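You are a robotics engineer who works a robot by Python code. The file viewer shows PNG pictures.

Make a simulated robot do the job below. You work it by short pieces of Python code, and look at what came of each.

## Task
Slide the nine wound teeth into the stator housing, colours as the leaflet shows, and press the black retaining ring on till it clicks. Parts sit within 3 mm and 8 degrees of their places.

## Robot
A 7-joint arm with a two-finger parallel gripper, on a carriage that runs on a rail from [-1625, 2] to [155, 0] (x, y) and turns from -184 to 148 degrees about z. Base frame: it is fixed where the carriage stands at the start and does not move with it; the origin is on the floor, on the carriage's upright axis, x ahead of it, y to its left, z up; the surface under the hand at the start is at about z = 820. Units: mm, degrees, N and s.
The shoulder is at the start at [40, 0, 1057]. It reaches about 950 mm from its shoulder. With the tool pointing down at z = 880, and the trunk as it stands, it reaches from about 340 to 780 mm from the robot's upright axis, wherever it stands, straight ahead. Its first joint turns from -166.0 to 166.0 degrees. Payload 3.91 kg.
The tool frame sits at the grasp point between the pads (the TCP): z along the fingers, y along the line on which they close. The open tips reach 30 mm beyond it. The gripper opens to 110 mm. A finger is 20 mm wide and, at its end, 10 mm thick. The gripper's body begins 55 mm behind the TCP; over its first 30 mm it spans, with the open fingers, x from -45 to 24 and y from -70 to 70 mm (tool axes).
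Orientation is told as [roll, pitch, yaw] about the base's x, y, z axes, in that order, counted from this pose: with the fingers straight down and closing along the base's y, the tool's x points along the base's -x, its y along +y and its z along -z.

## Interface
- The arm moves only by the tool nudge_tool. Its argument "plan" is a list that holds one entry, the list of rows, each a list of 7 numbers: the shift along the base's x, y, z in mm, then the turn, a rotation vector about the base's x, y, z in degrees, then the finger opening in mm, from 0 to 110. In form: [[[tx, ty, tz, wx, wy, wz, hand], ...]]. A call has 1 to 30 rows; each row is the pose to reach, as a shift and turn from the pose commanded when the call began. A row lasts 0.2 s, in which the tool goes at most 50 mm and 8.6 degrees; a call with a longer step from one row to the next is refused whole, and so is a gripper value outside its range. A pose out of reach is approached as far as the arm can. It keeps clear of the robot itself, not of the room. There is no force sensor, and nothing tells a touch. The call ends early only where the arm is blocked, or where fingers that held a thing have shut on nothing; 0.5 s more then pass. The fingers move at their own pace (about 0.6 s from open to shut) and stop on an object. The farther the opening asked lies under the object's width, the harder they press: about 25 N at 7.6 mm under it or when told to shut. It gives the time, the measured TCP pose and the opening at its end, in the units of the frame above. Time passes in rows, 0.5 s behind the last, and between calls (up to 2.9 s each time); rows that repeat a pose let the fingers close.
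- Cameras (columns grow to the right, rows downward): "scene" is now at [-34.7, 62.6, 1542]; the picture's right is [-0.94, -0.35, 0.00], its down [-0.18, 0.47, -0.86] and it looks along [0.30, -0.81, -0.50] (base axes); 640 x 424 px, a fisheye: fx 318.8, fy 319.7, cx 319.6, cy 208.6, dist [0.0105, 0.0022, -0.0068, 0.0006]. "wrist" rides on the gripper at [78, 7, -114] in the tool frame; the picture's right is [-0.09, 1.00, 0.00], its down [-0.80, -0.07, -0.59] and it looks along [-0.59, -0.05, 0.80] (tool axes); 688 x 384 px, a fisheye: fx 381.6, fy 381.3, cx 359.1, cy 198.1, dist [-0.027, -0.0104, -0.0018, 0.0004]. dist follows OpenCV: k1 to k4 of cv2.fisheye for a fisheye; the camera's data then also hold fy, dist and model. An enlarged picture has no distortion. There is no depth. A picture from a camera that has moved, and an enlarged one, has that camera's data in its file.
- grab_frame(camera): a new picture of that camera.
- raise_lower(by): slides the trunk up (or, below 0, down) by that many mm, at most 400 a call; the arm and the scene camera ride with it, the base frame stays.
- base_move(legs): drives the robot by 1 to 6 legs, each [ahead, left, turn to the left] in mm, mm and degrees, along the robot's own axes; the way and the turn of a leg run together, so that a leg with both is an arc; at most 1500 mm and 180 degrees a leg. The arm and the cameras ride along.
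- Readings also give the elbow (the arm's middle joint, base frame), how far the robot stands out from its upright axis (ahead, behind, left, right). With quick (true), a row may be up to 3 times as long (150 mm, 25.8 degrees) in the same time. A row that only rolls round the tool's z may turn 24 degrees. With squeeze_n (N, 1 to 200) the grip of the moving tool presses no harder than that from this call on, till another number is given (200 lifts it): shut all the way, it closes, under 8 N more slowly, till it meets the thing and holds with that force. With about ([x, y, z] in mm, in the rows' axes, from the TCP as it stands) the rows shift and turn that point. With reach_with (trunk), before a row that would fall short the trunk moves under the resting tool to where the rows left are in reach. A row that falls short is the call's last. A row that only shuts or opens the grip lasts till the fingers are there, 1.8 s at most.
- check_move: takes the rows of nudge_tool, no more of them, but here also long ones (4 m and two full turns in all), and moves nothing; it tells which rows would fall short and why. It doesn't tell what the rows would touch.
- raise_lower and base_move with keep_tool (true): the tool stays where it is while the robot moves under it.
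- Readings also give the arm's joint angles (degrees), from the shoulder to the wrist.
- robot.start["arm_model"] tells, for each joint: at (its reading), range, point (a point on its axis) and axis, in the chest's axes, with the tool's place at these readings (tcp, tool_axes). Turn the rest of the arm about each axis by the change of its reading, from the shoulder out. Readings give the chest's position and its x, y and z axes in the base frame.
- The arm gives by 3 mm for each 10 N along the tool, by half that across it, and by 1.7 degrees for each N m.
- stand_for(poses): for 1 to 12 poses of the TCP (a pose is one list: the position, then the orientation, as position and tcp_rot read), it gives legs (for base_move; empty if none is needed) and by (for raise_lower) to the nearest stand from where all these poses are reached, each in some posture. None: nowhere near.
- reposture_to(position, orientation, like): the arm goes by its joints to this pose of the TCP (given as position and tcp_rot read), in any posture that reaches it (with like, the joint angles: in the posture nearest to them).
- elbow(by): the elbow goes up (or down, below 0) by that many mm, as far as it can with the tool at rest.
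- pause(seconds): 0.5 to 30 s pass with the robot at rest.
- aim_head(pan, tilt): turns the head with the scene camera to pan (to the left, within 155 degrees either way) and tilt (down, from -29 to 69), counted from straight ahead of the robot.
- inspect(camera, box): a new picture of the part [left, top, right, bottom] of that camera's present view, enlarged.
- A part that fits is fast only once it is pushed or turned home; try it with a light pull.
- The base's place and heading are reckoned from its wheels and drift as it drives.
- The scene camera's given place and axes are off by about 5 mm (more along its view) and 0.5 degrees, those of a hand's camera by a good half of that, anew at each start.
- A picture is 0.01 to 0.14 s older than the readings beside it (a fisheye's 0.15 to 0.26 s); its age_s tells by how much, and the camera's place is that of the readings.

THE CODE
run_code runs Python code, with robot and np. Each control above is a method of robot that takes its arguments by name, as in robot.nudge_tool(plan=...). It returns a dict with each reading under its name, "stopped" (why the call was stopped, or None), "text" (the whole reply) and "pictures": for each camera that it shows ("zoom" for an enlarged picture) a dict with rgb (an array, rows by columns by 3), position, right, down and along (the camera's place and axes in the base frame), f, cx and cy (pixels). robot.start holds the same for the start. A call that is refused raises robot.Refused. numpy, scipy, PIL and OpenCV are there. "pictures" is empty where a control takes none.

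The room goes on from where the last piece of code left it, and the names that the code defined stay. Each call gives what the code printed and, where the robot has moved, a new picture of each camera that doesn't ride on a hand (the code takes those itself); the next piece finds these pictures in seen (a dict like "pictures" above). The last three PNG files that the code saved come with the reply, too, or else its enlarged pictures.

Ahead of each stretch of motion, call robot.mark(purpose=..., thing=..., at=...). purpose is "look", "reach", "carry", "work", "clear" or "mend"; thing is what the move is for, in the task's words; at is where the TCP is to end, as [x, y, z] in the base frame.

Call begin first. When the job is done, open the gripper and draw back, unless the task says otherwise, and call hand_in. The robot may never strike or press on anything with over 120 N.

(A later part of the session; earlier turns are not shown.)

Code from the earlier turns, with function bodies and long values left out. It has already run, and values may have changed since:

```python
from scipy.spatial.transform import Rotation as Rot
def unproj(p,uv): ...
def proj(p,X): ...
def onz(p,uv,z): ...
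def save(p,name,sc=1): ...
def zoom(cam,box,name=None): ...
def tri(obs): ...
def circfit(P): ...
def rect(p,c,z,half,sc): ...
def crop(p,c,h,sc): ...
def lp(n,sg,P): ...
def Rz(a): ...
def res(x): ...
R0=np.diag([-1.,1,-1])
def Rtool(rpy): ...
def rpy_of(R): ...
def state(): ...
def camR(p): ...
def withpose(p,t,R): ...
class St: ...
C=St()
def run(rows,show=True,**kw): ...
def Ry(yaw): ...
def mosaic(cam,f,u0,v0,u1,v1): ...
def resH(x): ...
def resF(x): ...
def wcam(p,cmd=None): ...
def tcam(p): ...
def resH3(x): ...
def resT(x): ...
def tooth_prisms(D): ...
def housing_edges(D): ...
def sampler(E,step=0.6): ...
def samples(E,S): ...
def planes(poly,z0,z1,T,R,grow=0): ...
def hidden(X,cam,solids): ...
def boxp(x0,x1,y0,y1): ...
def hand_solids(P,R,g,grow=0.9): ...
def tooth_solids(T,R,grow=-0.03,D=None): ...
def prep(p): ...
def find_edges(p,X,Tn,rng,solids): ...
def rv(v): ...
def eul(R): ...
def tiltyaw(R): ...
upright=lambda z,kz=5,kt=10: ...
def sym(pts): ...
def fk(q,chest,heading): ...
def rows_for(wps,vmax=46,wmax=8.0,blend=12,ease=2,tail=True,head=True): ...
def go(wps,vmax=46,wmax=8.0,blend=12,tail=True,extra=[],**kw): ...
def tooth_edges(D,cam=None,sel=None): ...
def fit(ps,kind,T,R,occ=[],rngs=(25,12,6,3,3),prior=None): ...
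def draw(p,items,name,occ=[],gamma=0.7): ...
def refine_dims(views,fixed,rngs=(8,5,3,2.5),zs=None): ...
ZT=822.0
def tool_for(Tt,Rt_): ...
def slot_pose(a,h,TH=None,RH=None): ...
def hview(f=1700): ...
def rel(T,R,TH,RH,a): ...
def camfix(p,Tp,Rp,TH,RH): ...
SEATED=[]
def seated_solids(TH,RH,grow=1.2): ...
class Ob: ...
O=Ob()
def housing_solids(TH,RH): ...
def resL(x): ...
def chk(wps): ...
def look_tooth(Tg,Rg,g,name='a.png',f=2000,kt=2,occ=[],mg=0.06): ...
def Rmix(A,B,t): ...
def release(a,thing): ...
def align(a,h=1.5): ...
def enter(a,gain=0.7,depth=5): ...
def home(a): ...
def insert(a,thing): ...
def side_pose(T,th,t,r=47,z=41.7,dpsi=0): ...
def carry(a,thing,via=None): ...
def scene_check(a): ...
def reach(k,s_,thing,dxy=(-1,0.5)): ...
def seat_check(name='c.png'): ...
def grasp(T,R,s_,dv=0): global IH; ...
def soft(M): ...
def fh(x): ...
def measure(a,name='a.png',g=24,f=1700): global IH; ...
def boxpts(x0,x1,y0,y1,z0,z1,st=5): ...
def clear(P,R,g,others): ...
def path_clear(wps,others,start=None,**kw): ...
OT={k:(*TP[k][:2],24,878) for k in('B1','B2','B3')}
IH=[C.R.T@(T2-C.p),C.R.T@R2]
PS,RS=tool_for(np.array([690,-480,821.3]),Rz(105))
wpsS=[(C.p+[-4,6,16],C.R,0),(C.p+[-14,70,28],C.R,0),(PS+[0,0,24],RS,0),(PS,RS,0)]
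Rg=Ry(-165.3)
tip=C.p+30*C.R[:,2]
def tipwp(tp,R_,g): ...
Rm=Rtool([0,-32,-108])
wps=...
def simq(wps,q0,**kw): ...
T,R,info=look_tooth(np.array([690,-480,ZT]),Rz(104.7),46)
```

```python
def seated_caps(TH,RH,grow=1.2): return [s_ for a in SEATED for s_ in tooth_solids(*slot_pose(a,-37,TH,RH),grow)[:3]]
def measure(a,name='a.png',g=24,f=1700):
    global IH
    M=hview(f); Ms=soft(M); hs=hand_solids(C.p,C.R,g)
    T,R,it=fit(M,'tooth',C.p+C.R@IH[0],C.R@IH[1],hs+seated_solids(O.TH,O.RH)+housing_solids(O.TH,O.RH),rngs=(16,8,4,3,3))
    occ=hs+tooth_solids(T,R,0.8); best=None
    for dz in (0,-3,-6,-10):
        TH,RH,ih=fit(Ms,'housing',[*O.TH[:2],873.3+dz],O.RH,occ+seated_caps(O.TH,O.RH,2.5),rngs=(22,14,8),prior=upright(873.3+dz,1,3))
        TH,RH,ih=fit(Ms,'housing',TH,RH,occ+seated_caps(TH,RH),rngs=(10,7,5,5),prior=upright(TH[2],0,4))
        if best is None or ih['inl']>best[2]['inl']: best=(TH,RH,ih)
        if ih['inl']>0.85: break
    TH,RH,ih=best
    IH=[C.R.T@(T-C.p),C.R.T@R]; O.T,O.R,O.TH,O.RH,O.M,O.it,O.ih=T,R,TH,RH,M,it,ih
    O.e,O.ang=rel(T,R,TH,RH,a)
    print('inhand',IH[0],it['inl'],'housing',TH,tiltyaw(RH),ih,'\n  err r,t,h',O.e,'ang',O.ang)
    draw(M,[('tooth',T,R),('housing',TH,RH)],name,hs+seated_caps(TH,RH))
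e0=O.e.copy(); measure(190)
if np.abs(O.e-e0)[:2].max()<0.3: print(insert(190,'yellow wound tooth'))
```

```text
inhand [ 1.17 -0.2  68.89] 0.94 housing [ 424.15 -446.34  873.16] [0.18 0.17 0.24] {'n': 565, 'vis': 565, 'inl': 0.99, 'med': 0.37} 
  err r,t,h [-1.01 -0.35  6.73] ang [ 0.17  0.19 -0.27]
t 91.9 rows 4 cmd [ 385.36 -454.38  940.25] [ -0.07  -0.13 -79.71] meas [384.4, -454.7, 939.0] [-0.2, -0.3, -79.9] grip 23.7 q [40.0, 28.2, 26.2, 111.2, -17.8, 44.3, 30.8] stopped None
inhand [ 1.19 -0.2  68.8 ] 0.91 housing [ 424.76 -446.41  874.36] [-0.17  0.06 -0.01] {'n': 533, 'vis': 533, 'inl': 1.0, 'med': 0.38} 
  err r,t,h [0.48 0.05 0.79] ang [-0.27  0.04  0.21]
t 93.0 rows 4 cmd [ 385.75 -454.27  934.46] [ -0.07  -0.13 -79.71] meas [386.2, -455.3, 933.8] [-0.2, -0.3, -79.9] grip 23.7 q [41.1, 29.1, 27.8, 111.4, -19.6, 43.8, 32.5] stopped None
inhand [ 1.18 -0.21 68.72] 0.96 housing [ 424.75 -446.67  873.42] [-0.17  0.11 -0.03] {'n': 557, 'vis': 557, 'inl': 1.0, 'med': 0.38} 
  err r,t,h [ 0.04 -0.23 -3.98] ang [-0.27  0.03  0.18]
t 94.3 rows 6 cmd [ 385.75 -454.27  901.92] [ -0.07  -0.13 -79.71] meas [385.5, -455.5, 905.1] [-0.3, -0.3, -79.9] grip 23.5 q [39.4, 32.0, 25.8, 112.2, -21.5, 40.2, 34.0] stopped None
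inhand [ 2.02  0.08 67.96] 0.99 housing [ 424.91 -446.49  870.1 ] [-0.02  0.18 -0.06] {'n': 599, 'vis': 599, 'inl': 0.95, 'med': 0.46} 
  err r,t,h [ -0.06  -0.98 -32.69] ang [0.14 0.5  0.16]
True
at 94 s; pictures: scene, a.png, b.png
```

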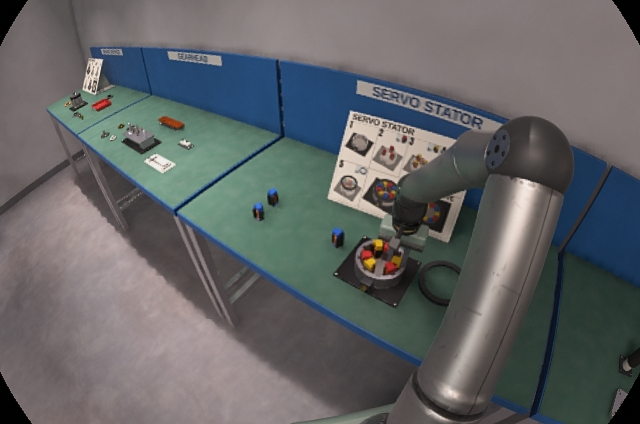

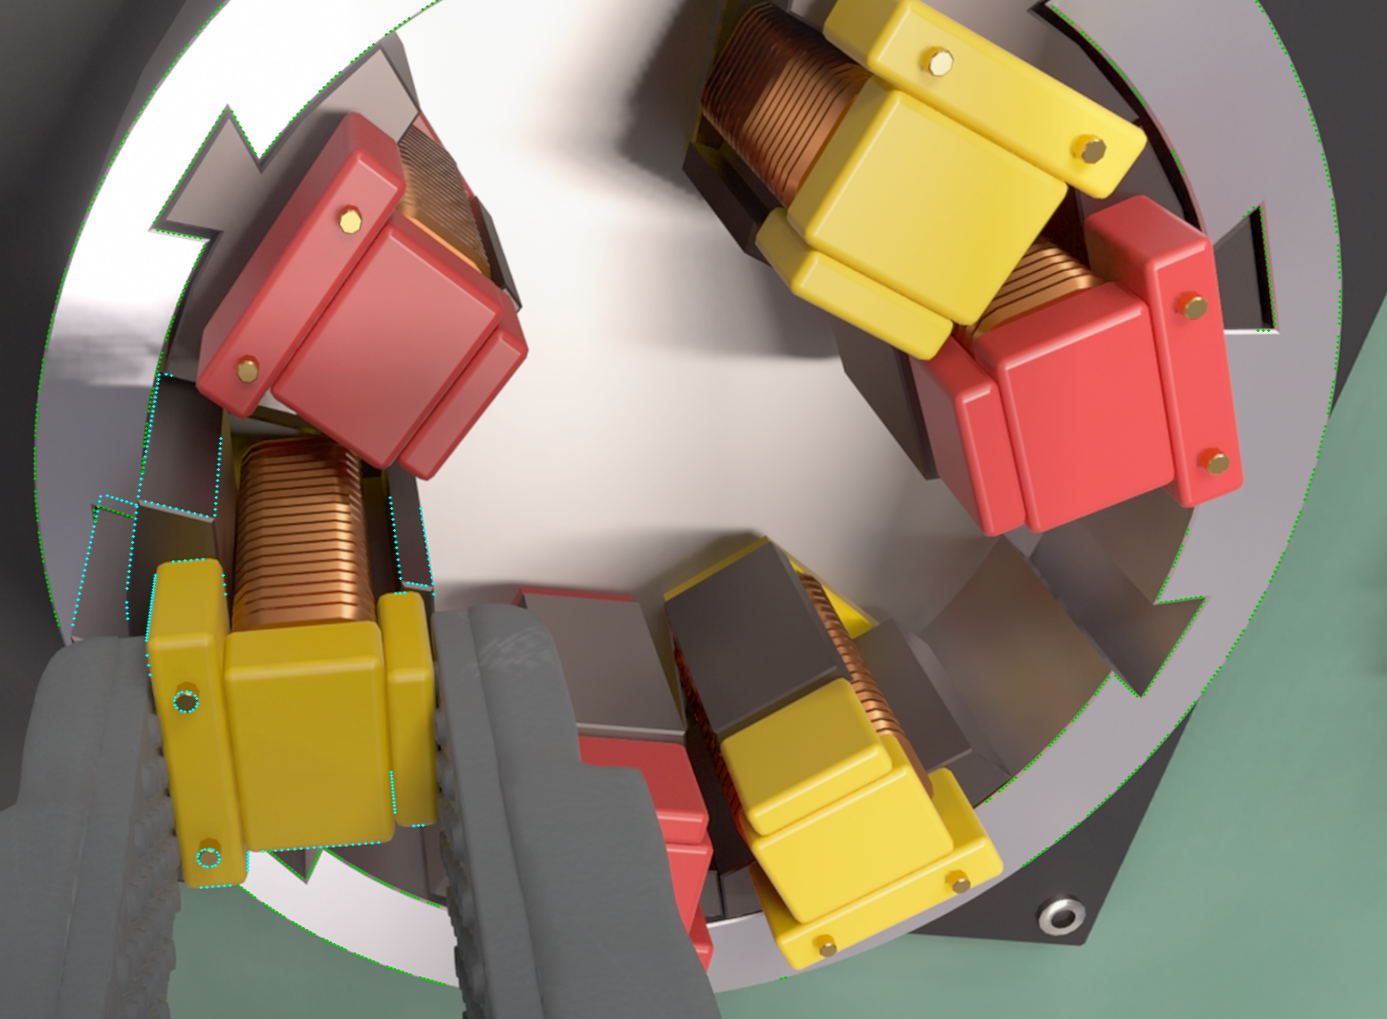

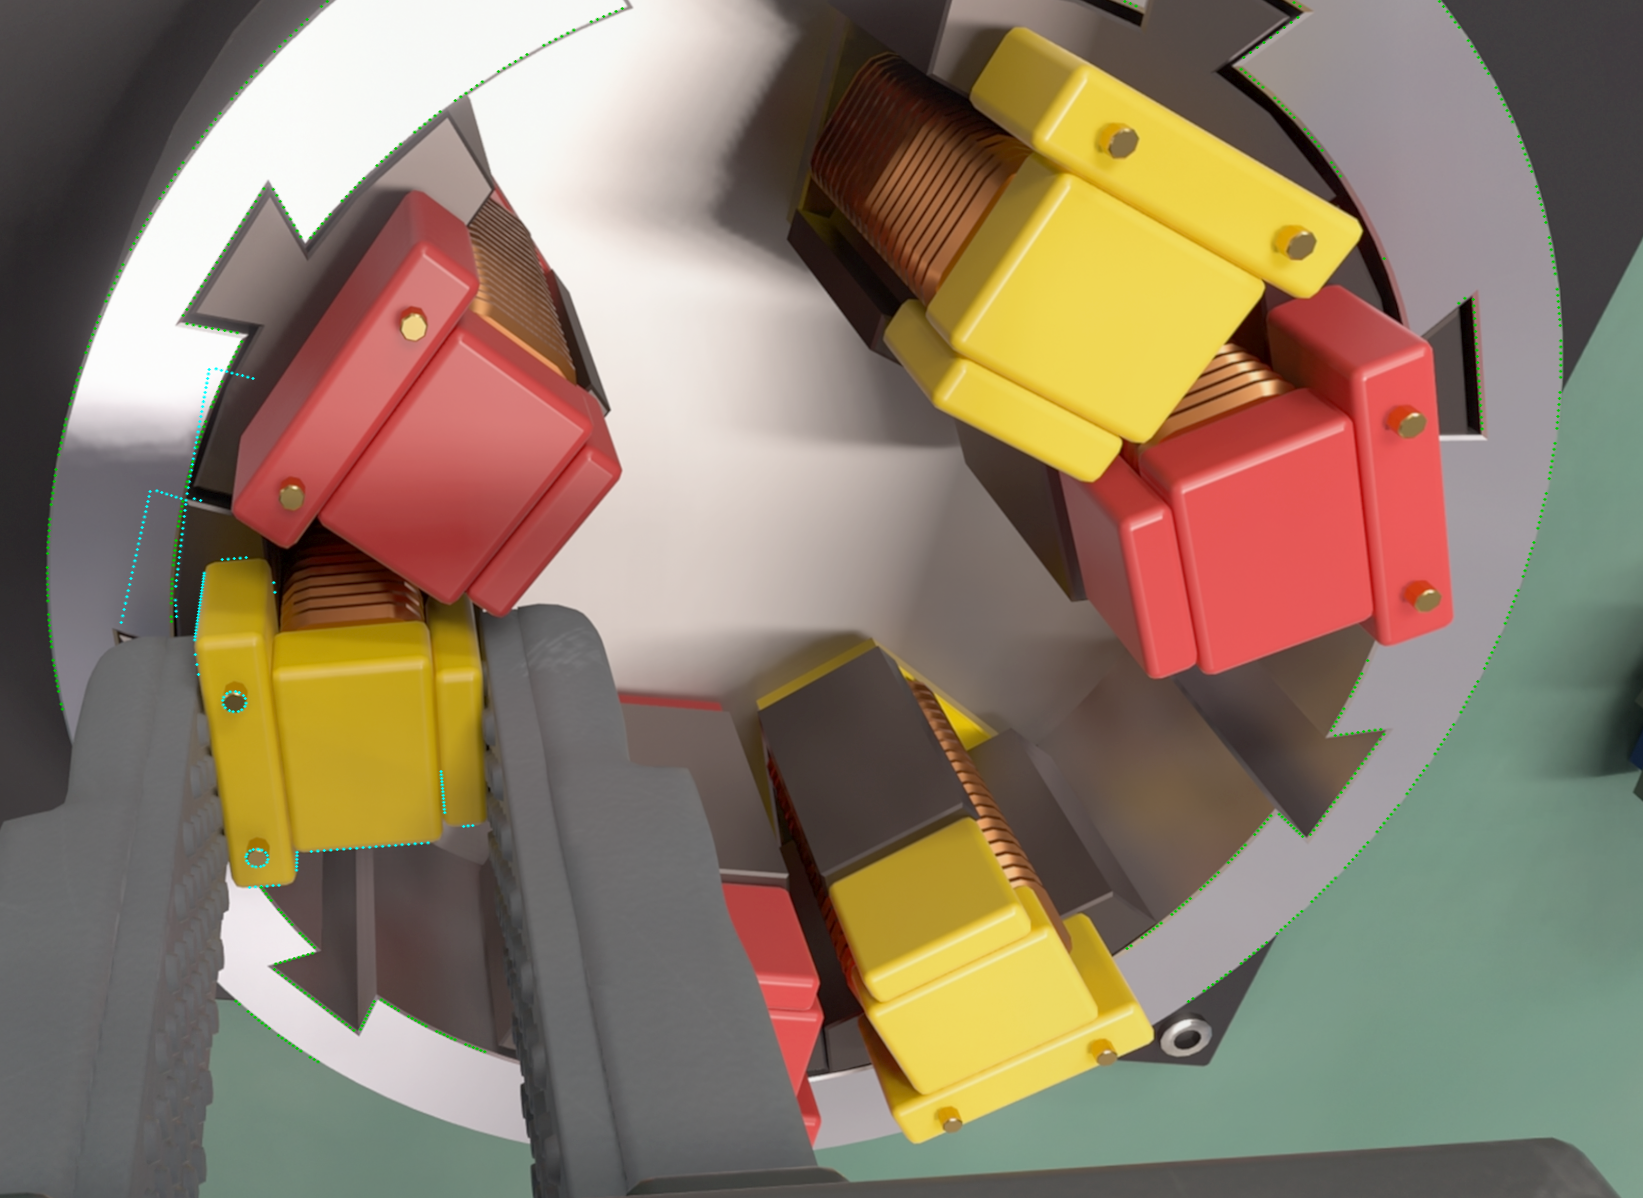

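```python
HC=np.array([424.7,-446.2,873.2])
release(190,'yellow wound tooth')
T,R,info=reach('B1',-1,'blue wound tooth',dxy=(-1.8,0))
if info['inl']>0.85 and np.hypot(*(T-C.p)[:2])<6:
    grasp(T,R,-1,0)
    carry(230,'blue wound tooth')
```

```text
t 95.6 rows 4 cmd [ 385.75 -454.27  932.  ] [ -0.07  -0.13 -79.71] meas [384.5, -454.9, 933.2] [0.1, -0.2, -79.9] grip 39.3 q [41.0, 29.0, 27.3, 111.7, -18.9, 43.5, 31.7] stopped None
t 97.6 rows 9 cmd [ 572.89 -465.02  915.  ] [  0.     0.   -94.12] meas [574.2, -466.9, 915.5] [0.0, 0.1, -94.2] grip 45.5 q [17.8, 44.2, 22.9, 86.0, -19.4, 53.8, 59.6] stopped None
tooth [ 572.88 -464.28  822.09] [  0.08   0.36 175.59] {'n': 435, 'vis': 460, 'inl': 0.91, 'med': 0.2} cap top in tool [ 1.07 -0.01 39.71]
t 99.0 rows 5 cmd [ 572.95 -463.98  891.5 ] [  0.     0.   -94.41] meas [572.7, -465.6, 892.3] [0.0, 0.2, -94.7] grip 23.5 q [17.1, 46.0, 21.8, 86.9, -19.8, 51.1, 60.5] stopped None
tooth [ 572.68 -464.98  822.47] [  0.07   0.32 175.76] {'n': 269, 'vis': 287, 'inl': 0.87, 'med': 0.14} cap top in tool [-0.72 -0.14 15.83]
finger centre in tooth frame [-0.15 -0.76 45.03]
hover [ 398.59 -476.34  945.73] [  0.05   0.32 -40.17]
t 101.9 rows 13 cmd [ 398.59 -476.34  945.73] [  0.05   0.32 -40.17] meas [400.4, -478.1, 945.9] [0.0, 0.3, -40.5] grip 23.5 q [45.7, 33.2, 35.4, 105.3, -24.7, 49.6, -3.2] stopped None
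inhand [-1.06 -0.14 69.05] 0.95 housing [ 423.98 -445.25  873.54] [-0.04 -0.06  0.03] {'n': 575, 'vis': 575, 'inl': 0.99, 'med': 0.39} 
  err r,t,h [0.21 1.19 6.7 ] ang [-0.02 -0.04  0.03]
at 102 s; pictures: scene, b.png, a.png
```

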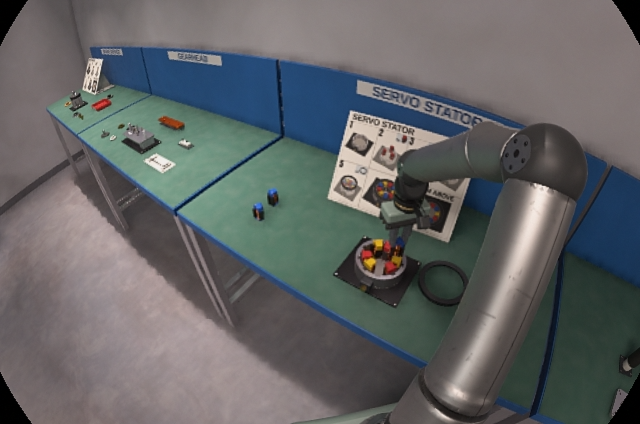

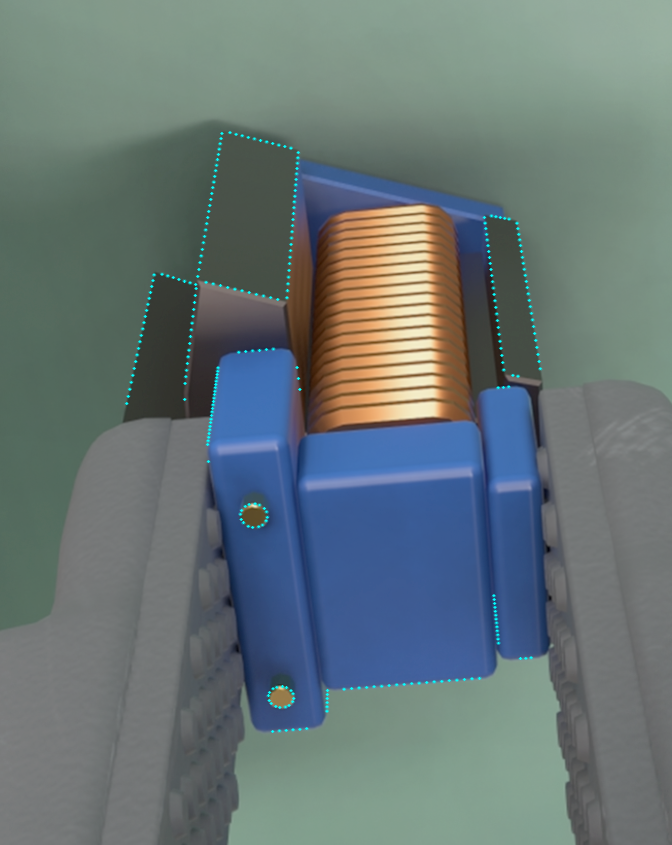

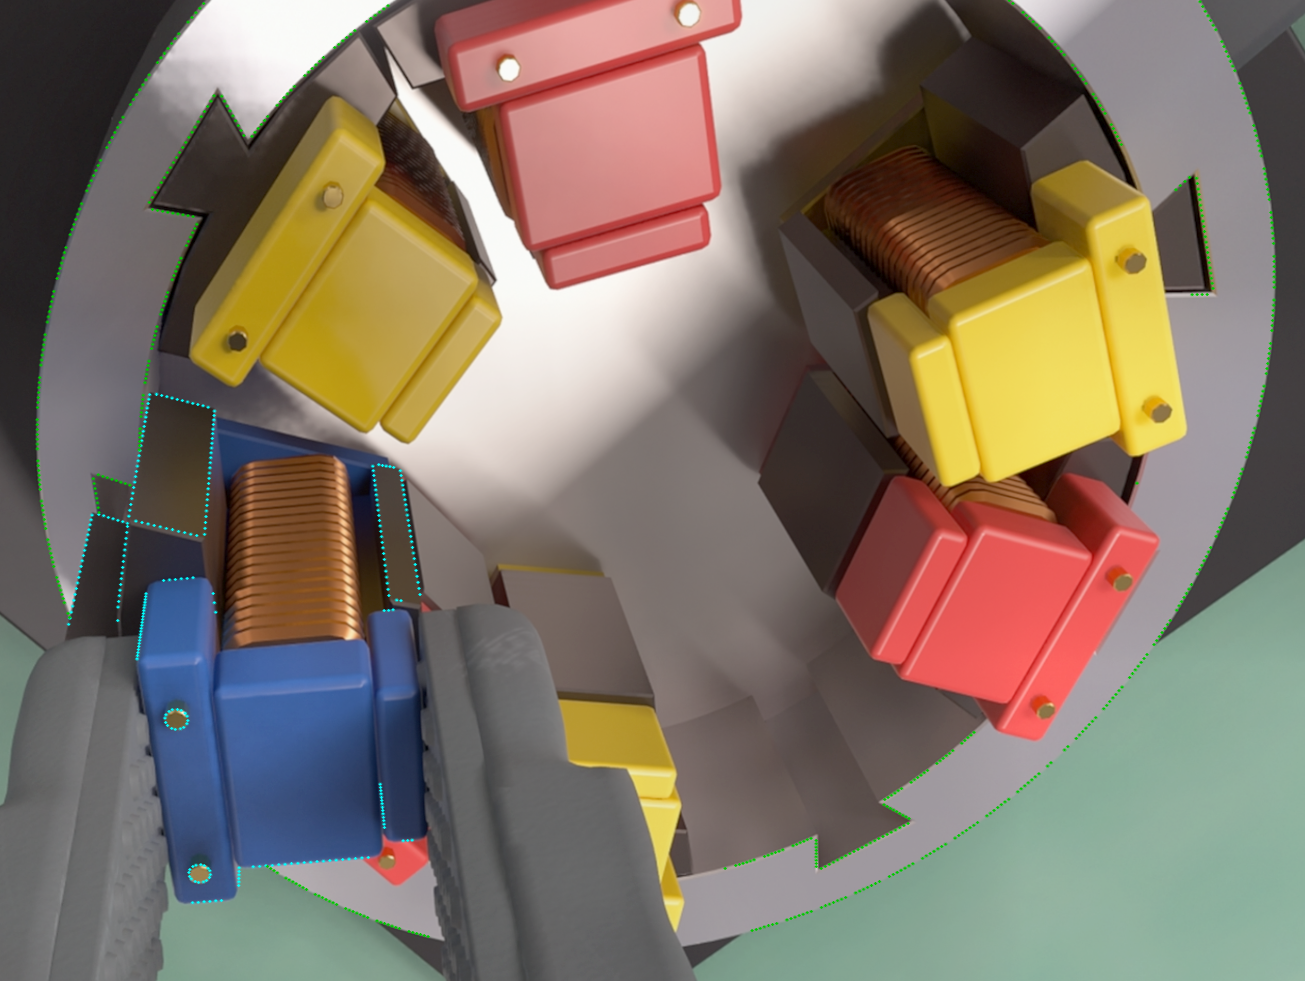

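```python
print(insert(230,'blue wound tooth'))
```

```text
t 102.9 rows 4 cmd [ 397.9  -475.36  940.3 ] [  0.06   0.34 -40.19] meas [398.4, -476.4, 939.6] [0.0, 0.3, -40.5] grip 23.5 q [45.5, 33.4, 35.1, 105.9, -25.0, 48.8, -2.9] stopped None
inhand [-1.01 -0.18 69.16] 0.92 housing [ 423.95 -446.42  872.95] [-0.06 -0.12  0.02] {'n': 599, 'vis': 599, 'inl': 1.0, 'med': 0.38} 
  err r,t,h [-0.98 -0.77  1.79] ang [-0.06  0.08 -0.03]
t 103.8 rows 4 cmd [ 397.86 -476.52  940.2 ] [  0.09   0.3  -40.16] meas [398.7, -478.8, 940.7] [0.0, 0.3, -40.5] grip 23.5 q [45.5, 33.6, 35.1, 105.5, -25.0, 49.0, -3.1] stopped None
inhand [-1.04 -0.12 69.03] 0.93 housing [ 424.8  -445.84  873.65] [-0.05 -0.07  0.05] {'n': 580, 'vis': 580, 'inl': 1.0, 'med': 0.39} 
  err r,t,h [ 0.84 -0.28  1.06] ang [ 0.02 -0.03  0.  ]
not aligned
False
at 104 s; pictures: scene, a.png
```

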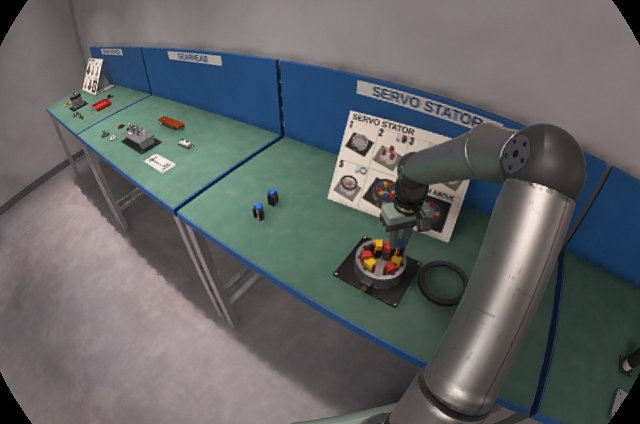

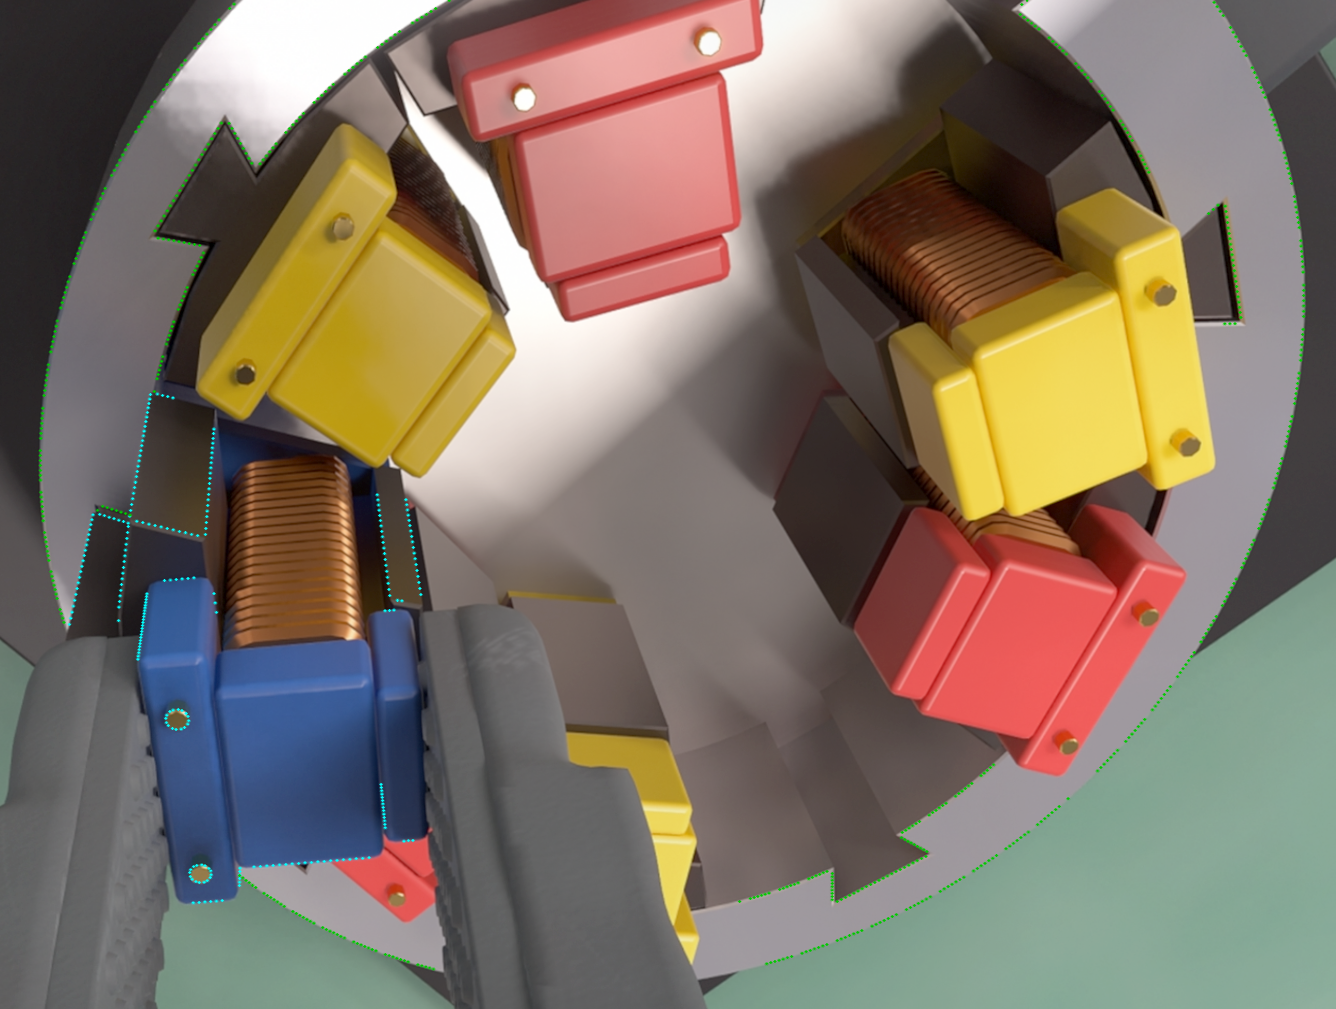

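```python
robot.mark(purpose='work',thing='blue wound tooth',at=[398,-476,905])
O.e[1]-=0.3
if enter(230,gain=0.55): print(home(230))
```

```text
t 105.0 rows 4 cmd [ 398.44 -476.33  934.13] [  0.09   0.3  -40.16] meas [399.5, -477.2, 934.0] [0.0, 0.3, -40.5] grip 23.5 q [45.1, 34.2, 34.7, 105.7, -25.4, 48.3, -2.8] stopped None
inhand [-0.91 -0.12 69.13] 0.9 housing [ 424.73 -445.83  873.1 ] [-0.05 -0.1   0.03] {'n': 580, 'vis': 580, 'inl': 1.0, 'med': 0.41} 
  err r,t,h [ 0.3   0.01 -4.53] ang [0.02 0.13 0.05]
t 106.3 rows 6 cmd [ 398.44 -476.33  902.34] [  0.09   0.3  -40.16] meas [398.7, -477.3, 905.6] [-0.2, 0.1, -40.3] grip 23.5 q [44.6, 37.1, 34.0, 106.7, -28.6, 45.0, -0.3] stopped None
inhand [-0.78 -0.1  68.41] 0.88 housing [ 424.77 -446.64  870.24] [-0.12 -0.24 -0.09] {'n': 448, 'vis': 448, 'inl': 1.0, 'med': 0.62} 
  err r,t,h [ -0.18  -0.54 -32.58] ang [-0.16 -0.17  0.08]
True
at 106 s; pictures: scene, a.png, b.png
```

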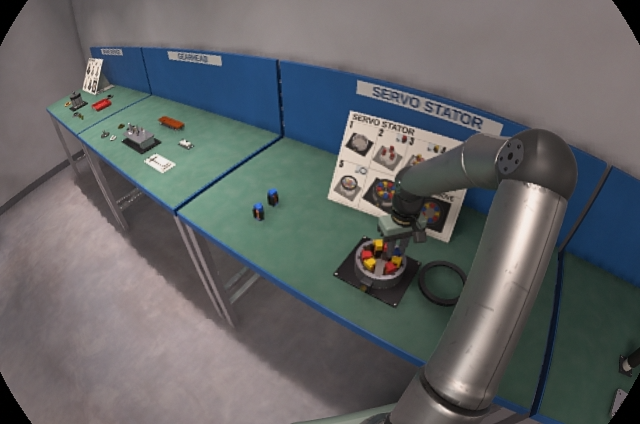

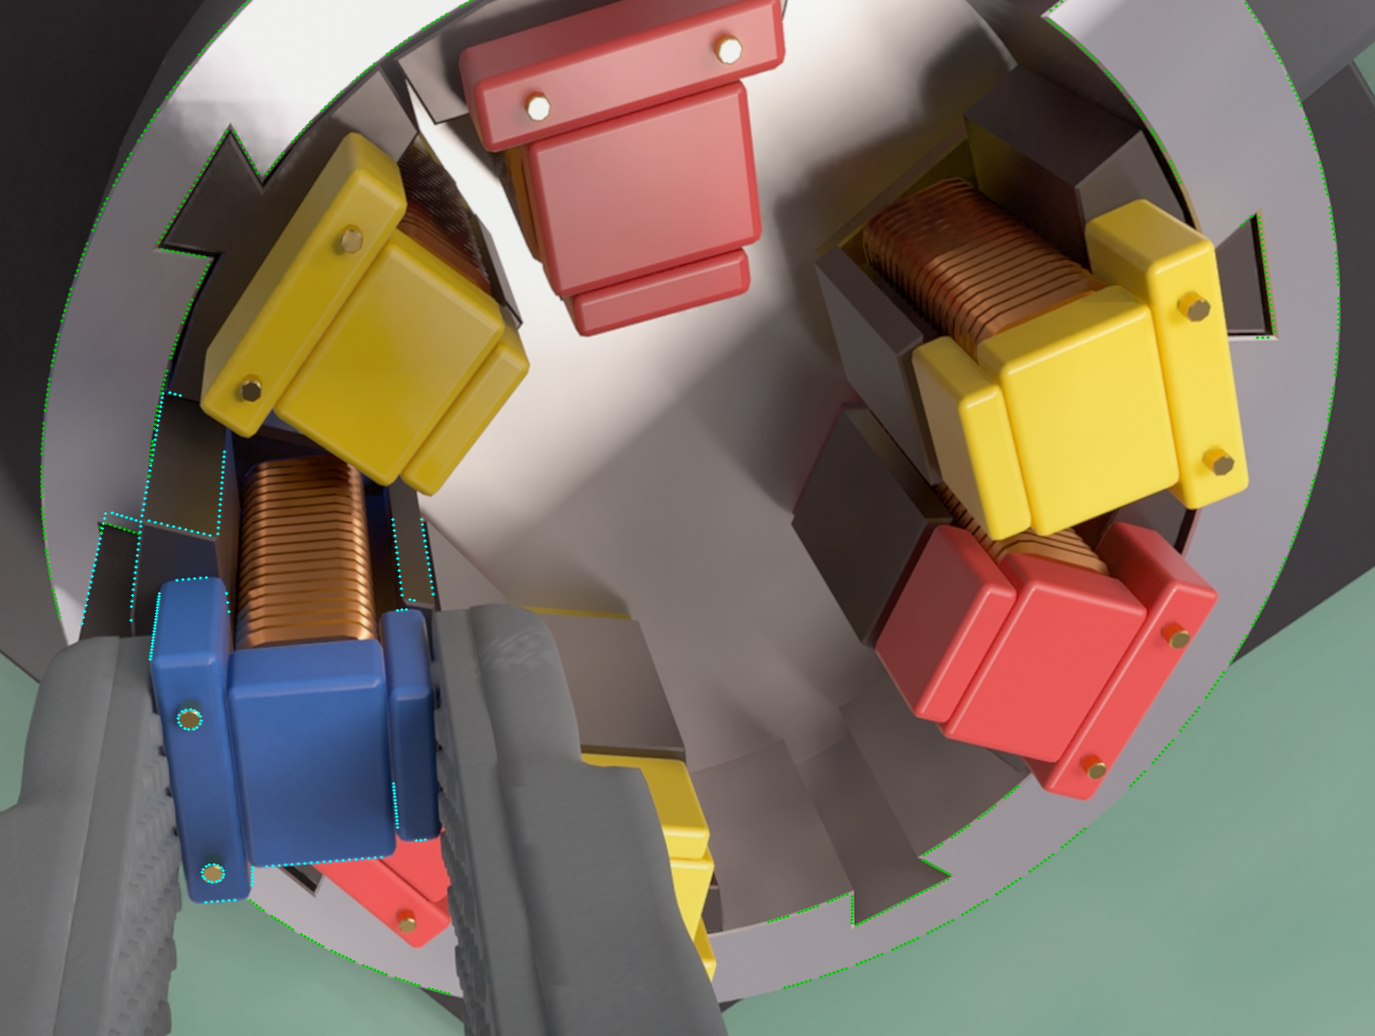

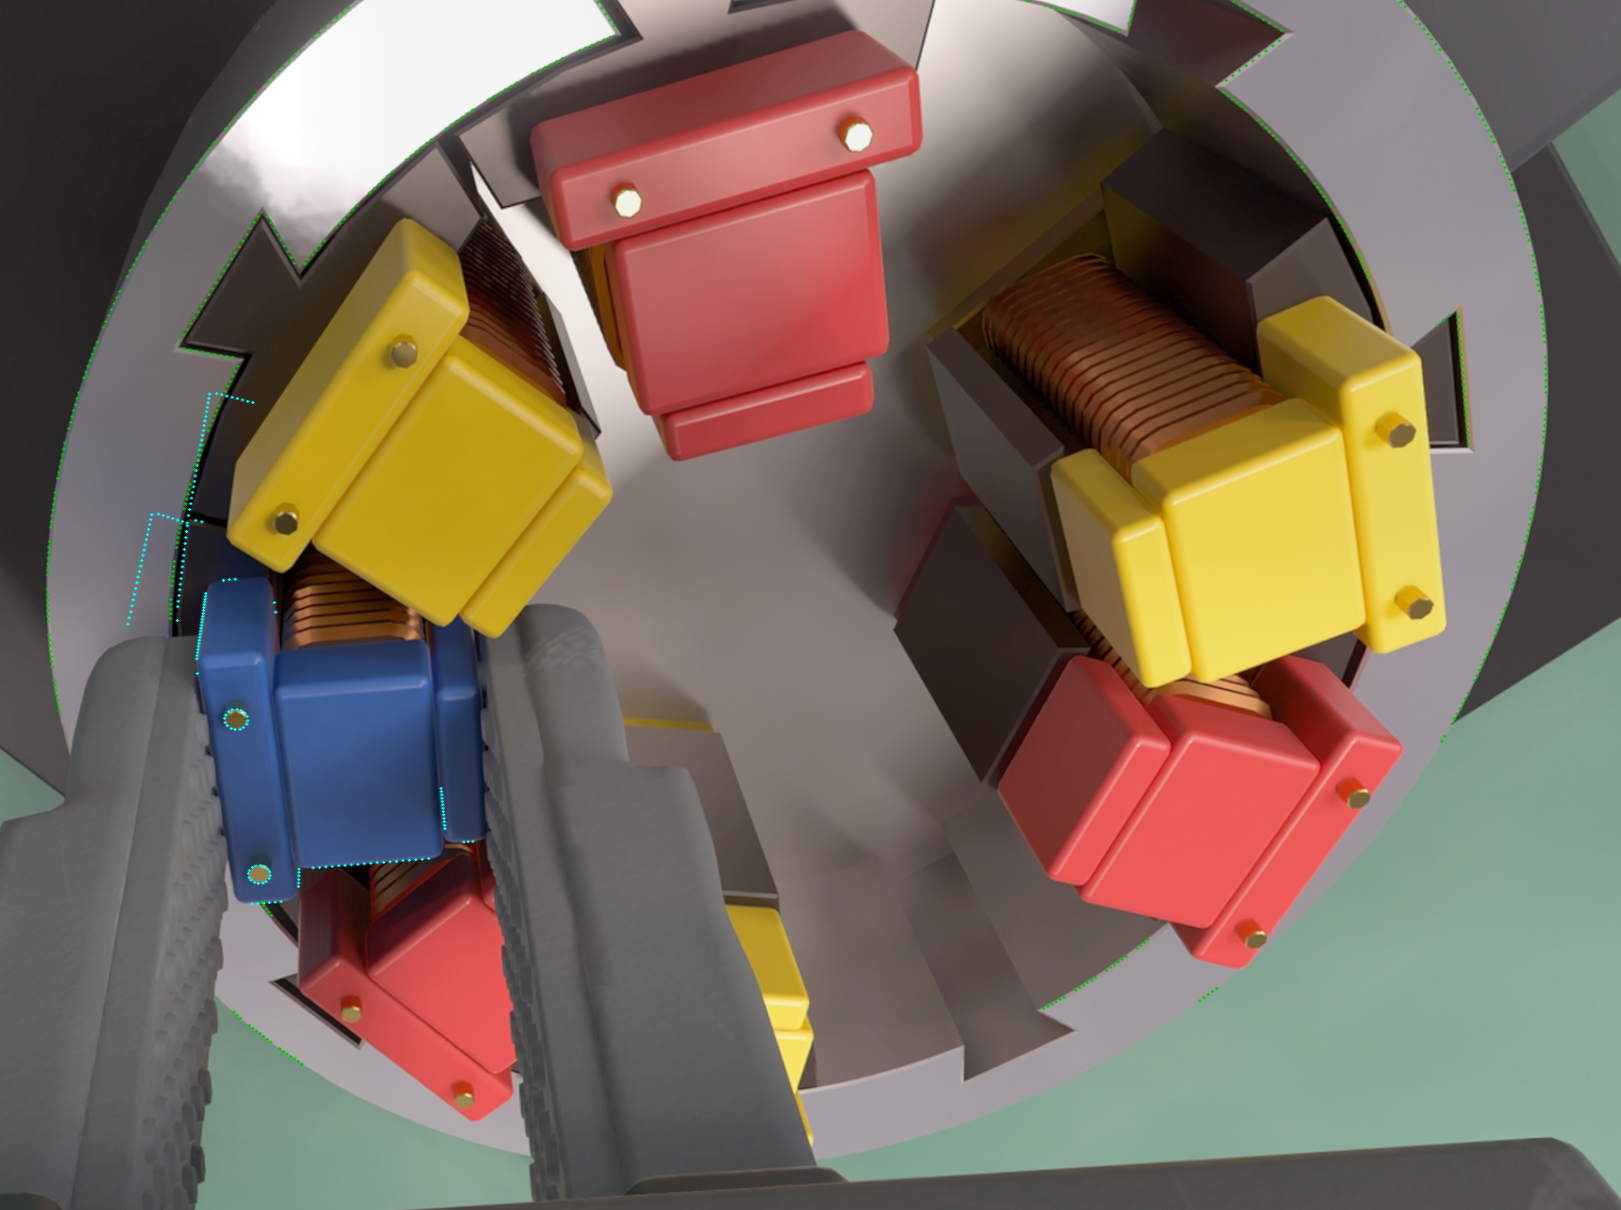

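```python
def lean_pose(T,th,t):
    A=rv(Rz(th)@[0,-t,0]); piv=np.array(T,float)+Rz(th)@[-13,0,0]
    return piv+A@(np.array(T,float)+[0,0,69.5]-piv),A@Ry(th-90)
PB,RB=lean_pose([831.5,-416.5,822.3],-23.6,6)
chk([(np.r_[C.p[:2],932],C.R,40),(PB+[-8,3,42],RB,50),(PB+[-2,1,25],RB,50),(PB,RB,50),(PB+[5,-3,0],RB,50),(PB+[10,-6,0],RB,50),(PB+[15,-9,0],RB,50)])
release(230,'blue wound tooth')
robot.mark(purpose='reach',thing='blue wound tooth',at=[float(v) for v in PB])
r=go([(C.p+[20,3,10],Rmix(C.R,RB,0.06),42),(PB+[-10,4,44],RB,50),(PB+[-2,1,25],RB,50)],blend=20)
T,R,info=look_tooth(np.array([831.5,-416.5,ZT]),Rz(-23.6),50)
seat_check()
```

```text
would fall short: row 7 (row 7: the arm is stretched; short by 6.0 mm and 0.0 degrees; no clear posture reaches the last pose from here; it does with the tool turned by [-12.0, -27.0, 0.0] degrees about the base axes; with reach_with the robot looks for a place from which the rows are in reach)
t 107.7 rows 4 cmd [ 398.44 -476.33  932.  ] [  0.09   0.3  -40.16] meas [398.7, -477.8, 934.4] [0.0, 0.3, -40.1] grip 40.6 q [45.8, 34.6, 35.5, 105.6, -26.2, 48.5, -2.5] stopped None
t 110.9 rows 15 cmd [ 822.78 -412.56  917.78] [   6.     0.  -113.6] meas [822.5, -413.1, 917.4] [5.9, 0.2, -113.9] grip 49.8 q [-9.7, 69.8, 17.2, 32.2, -16.0, 73.3, 87.3] stopped None
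tooth [ 828.93 -417.46  821.46] [  0.04   0.33 -23.47] {'n': 536, 'vis': 536, 'inl': 0.9, 'med': 0.29} cap top in tool [-1.73  2.96 43.67]
[ 424.94 -446.75  872.64] {'n': 497, 'vis': 677, 'inl': 0.73, 'med': 0.17}
at 111 s; pictures: scene, a.png, c.png
```

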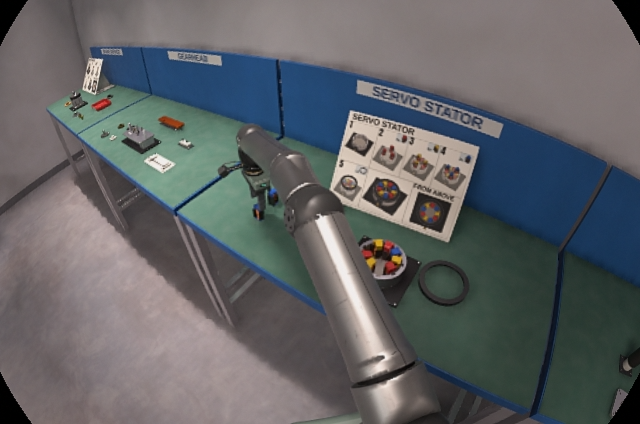

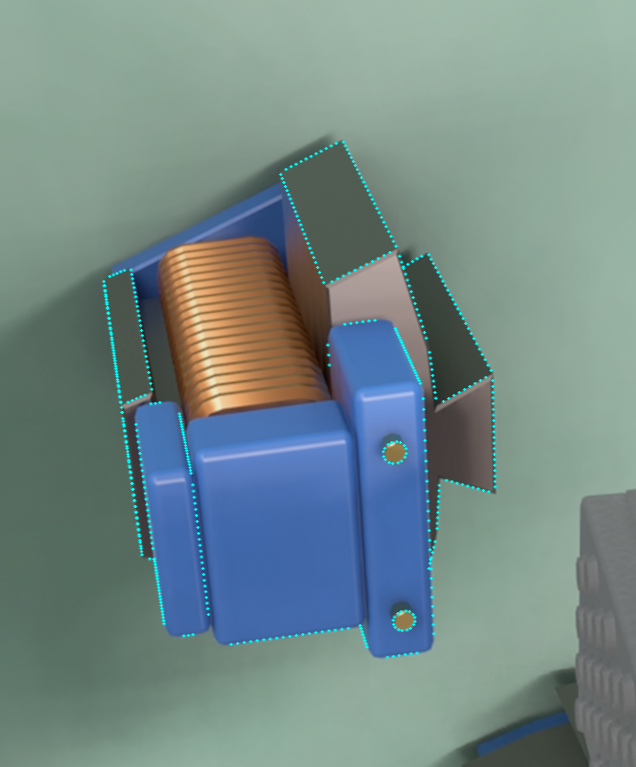

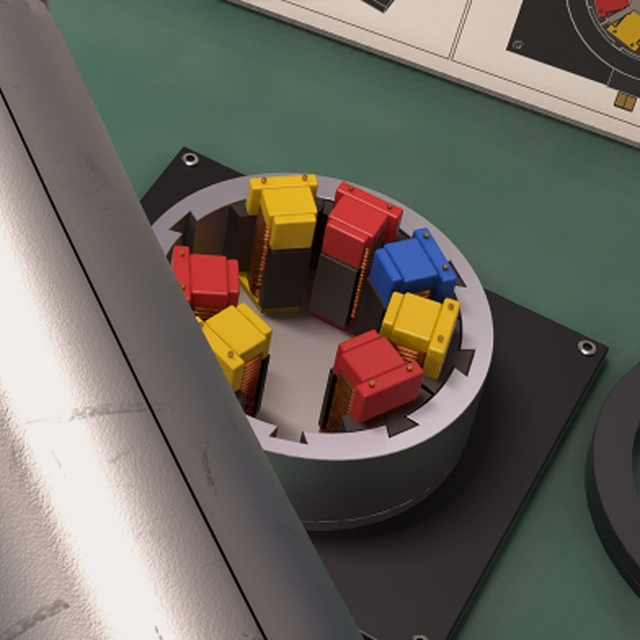

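```python
PB,RB=lean_pose([T[0],T[1]+0.2,822.2],tiltyaw(R)[2],5)
r=go([(PB+[0,0,15],RB,47),(PB,RB,42)],vmax=12,blend=4)
T,R,info=look_tooth(T,R,42)
lc=R.T@(C.p+C.R@[0,0,24]-T); print('finger centre',lc)
if info['inl']>0.8 and abs(lc[1])<2.5 and -6.5<lc[0]<-1.5:
    c=R@[(-3.9-lc[0])*0.7,-lc[1]*0.8,0]
    r=run([[float(c[0]),float(c[1]),0,0,0,0,g] for g in (34,27,0)])
    A=rv(Rz(tiltyaw(R)[2])@[0,-5,0]); piv=T+R@[-13,0,0]
    M=wcam(mosaic('wrist',2000,-0.17,-0.36,0.15,0.05)); hs=hand_solids(C.p,C.R,24); best=None
    for k in (1,0.5,0):
        Rk=Rmix(R,A@R,k); Tk=C.p+C.R@[0,0,23]-Rk@[0,0,46.5]
        o=fit(M,'tooth',Tk,Rk,hs,rngs=(25,15,8,4,3,3))
        if best is None or o[2]['inl']>best[2]['inl']: best=o
    T2,R2,info=best; draw(M,[('tooth',T2,R2)],'b.png',hs)
    IH=[C.R.T@(T2-C.p),C.R.T@R2]; print(IH[0],np.degrees(IH[1][:2,2]),info,R2.T@(C.p+C.R@[0,0,24]-T2))
```

```text
t 112.1 rows 5 cmd [ 823.33 -414.83  892.57] [   5.      0.   -113.47] meas [823.9, -417.2, 892.4] [4.8, 0.2, -113.8] grip 41.9 q [-10.2, 73.6, 16.8, 28.3, -15.9, 74.4, 86.5] stopped None
tooth [ 829.05 -415.81  822.57] [ -0.13   0.35 -23.47] {'n': 456, 'vis': 461, 'inl': 0.94, 'med': 0.28} cap top in tool [ 1.63  3.92 17.21]
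finger centre [-3.34 -1.6  46.1 ]
t 112.8 rows 3 cmd [ 823.48 -413.5   892.57] [   5.      0.   -113.47] meas [823.7, -416.4, 893.2] [4.8, 0.3, -113.8] grip 23.7 q [-10.2, 73.4, 16.7, 28.6, -15.9, 74.3, 86.6] stopped None
[ 0.44 -1.26 69.97] [0.09 2.71] {'n': 347, 'vis': 347, 'inl': 0.95, 'med': 0.27} [-0.92 -0.51 45.98]
at 113 s; pictures: scene, a.png, b.png
```

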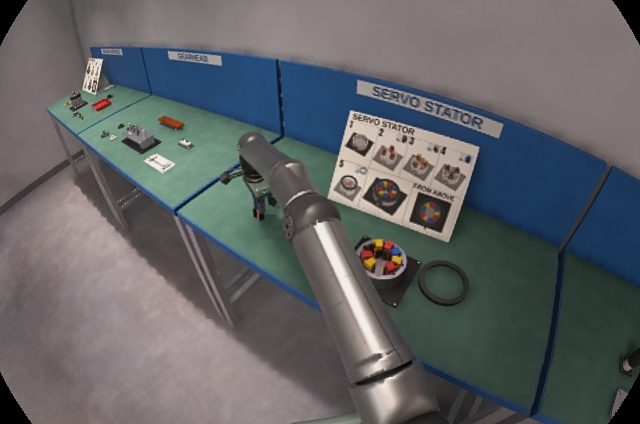

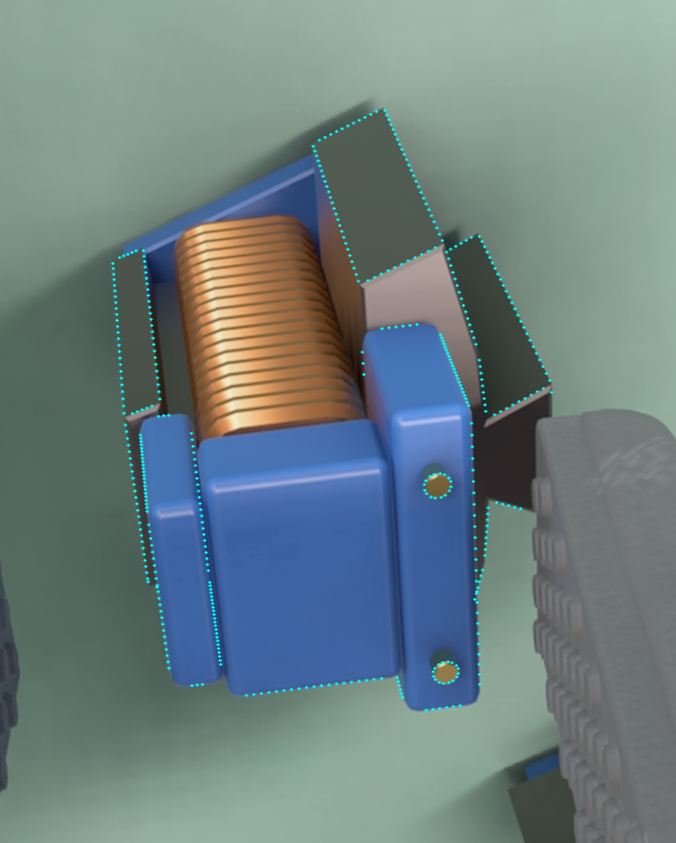

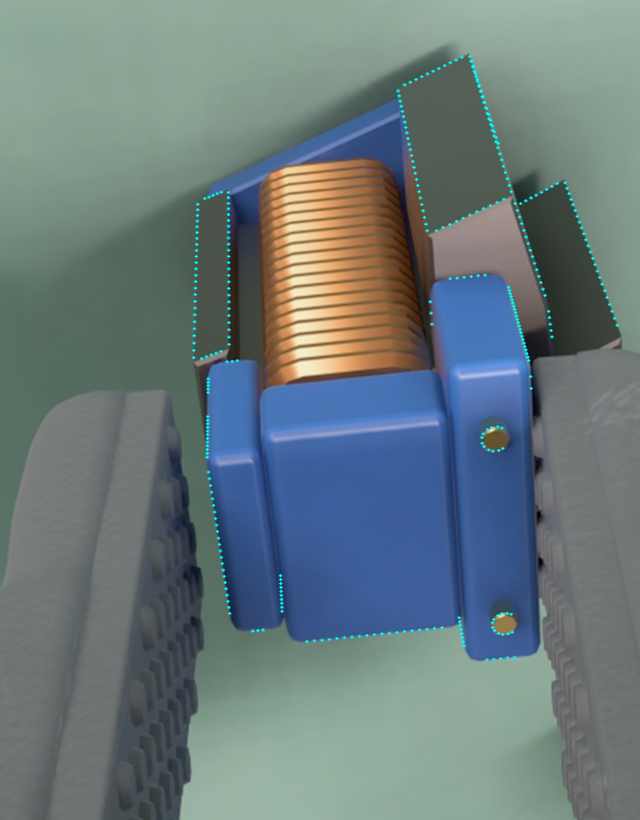

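```python
r=robot.pause(seconds=0.5); print(r['grip_width'])
M=wcam(mosaic('wrist',2000,-0.17,-0.36,0.15,0.05)); hs=hand_solids(C.p,C.R,24)
T2,R2,info=fit(M,'tooth',C.p+C.R@[0.45,0,69.7],C.R@R0@Rz(90),hs,rngs=(25,15,8,4,3,3)); draw(M,[('tooth',T2,R2)],'b.png',hs)
IH=[C.R.T@(T2-C.p),C.R.T@R2]; print(IH[0],np.degrees(IH[1][:2,2]),info,R2.T@(C.p+C.R@[0,0,24]-T2))
if info['inl']>0.85 and np.abs(np.degrees(IH[1][:2,2])).max()<1.5:
    HC=np.array([424.1,-446.4,873.2]); carry(350,'blue wound tooth')
```

```text
23.7
[ 0.43 -1.13 69.88] [0.02 1.26] {'n': 316, 'vis': 320, 'inl': 0.95, 'med': 0.25} [ 0.12 -0.45 45.89]
hover [ 463.01 -453.73  946.59] [  1.26   0.02 -99.91]
t 116.7 rows 15 cmd [ 463.01 -453.73  946.59] [  1.26   0.02 -99.91] meas [462.9, -455.2, 947.1] [1.4, 0.0, -99.9] grip 23.7 q [28.2, 31.0, 21.9, 103.7, -14.0, 47.0, 54.7] stopped None
inhand [ 0.47 -1.16 69.88] 0.96 housing [ 424.15 -447.28  872.81] [-0.11  0.21 -0.3 ] {'n': 591, 'vis': 591, 'inl': 1.0, 'med': 0.22} 
  err r,t,h [-0.22  1.16  7.25] ang [ 0.14 -0.22  0.25]
at 117 s; pictures: scene, b.png, a.png
```

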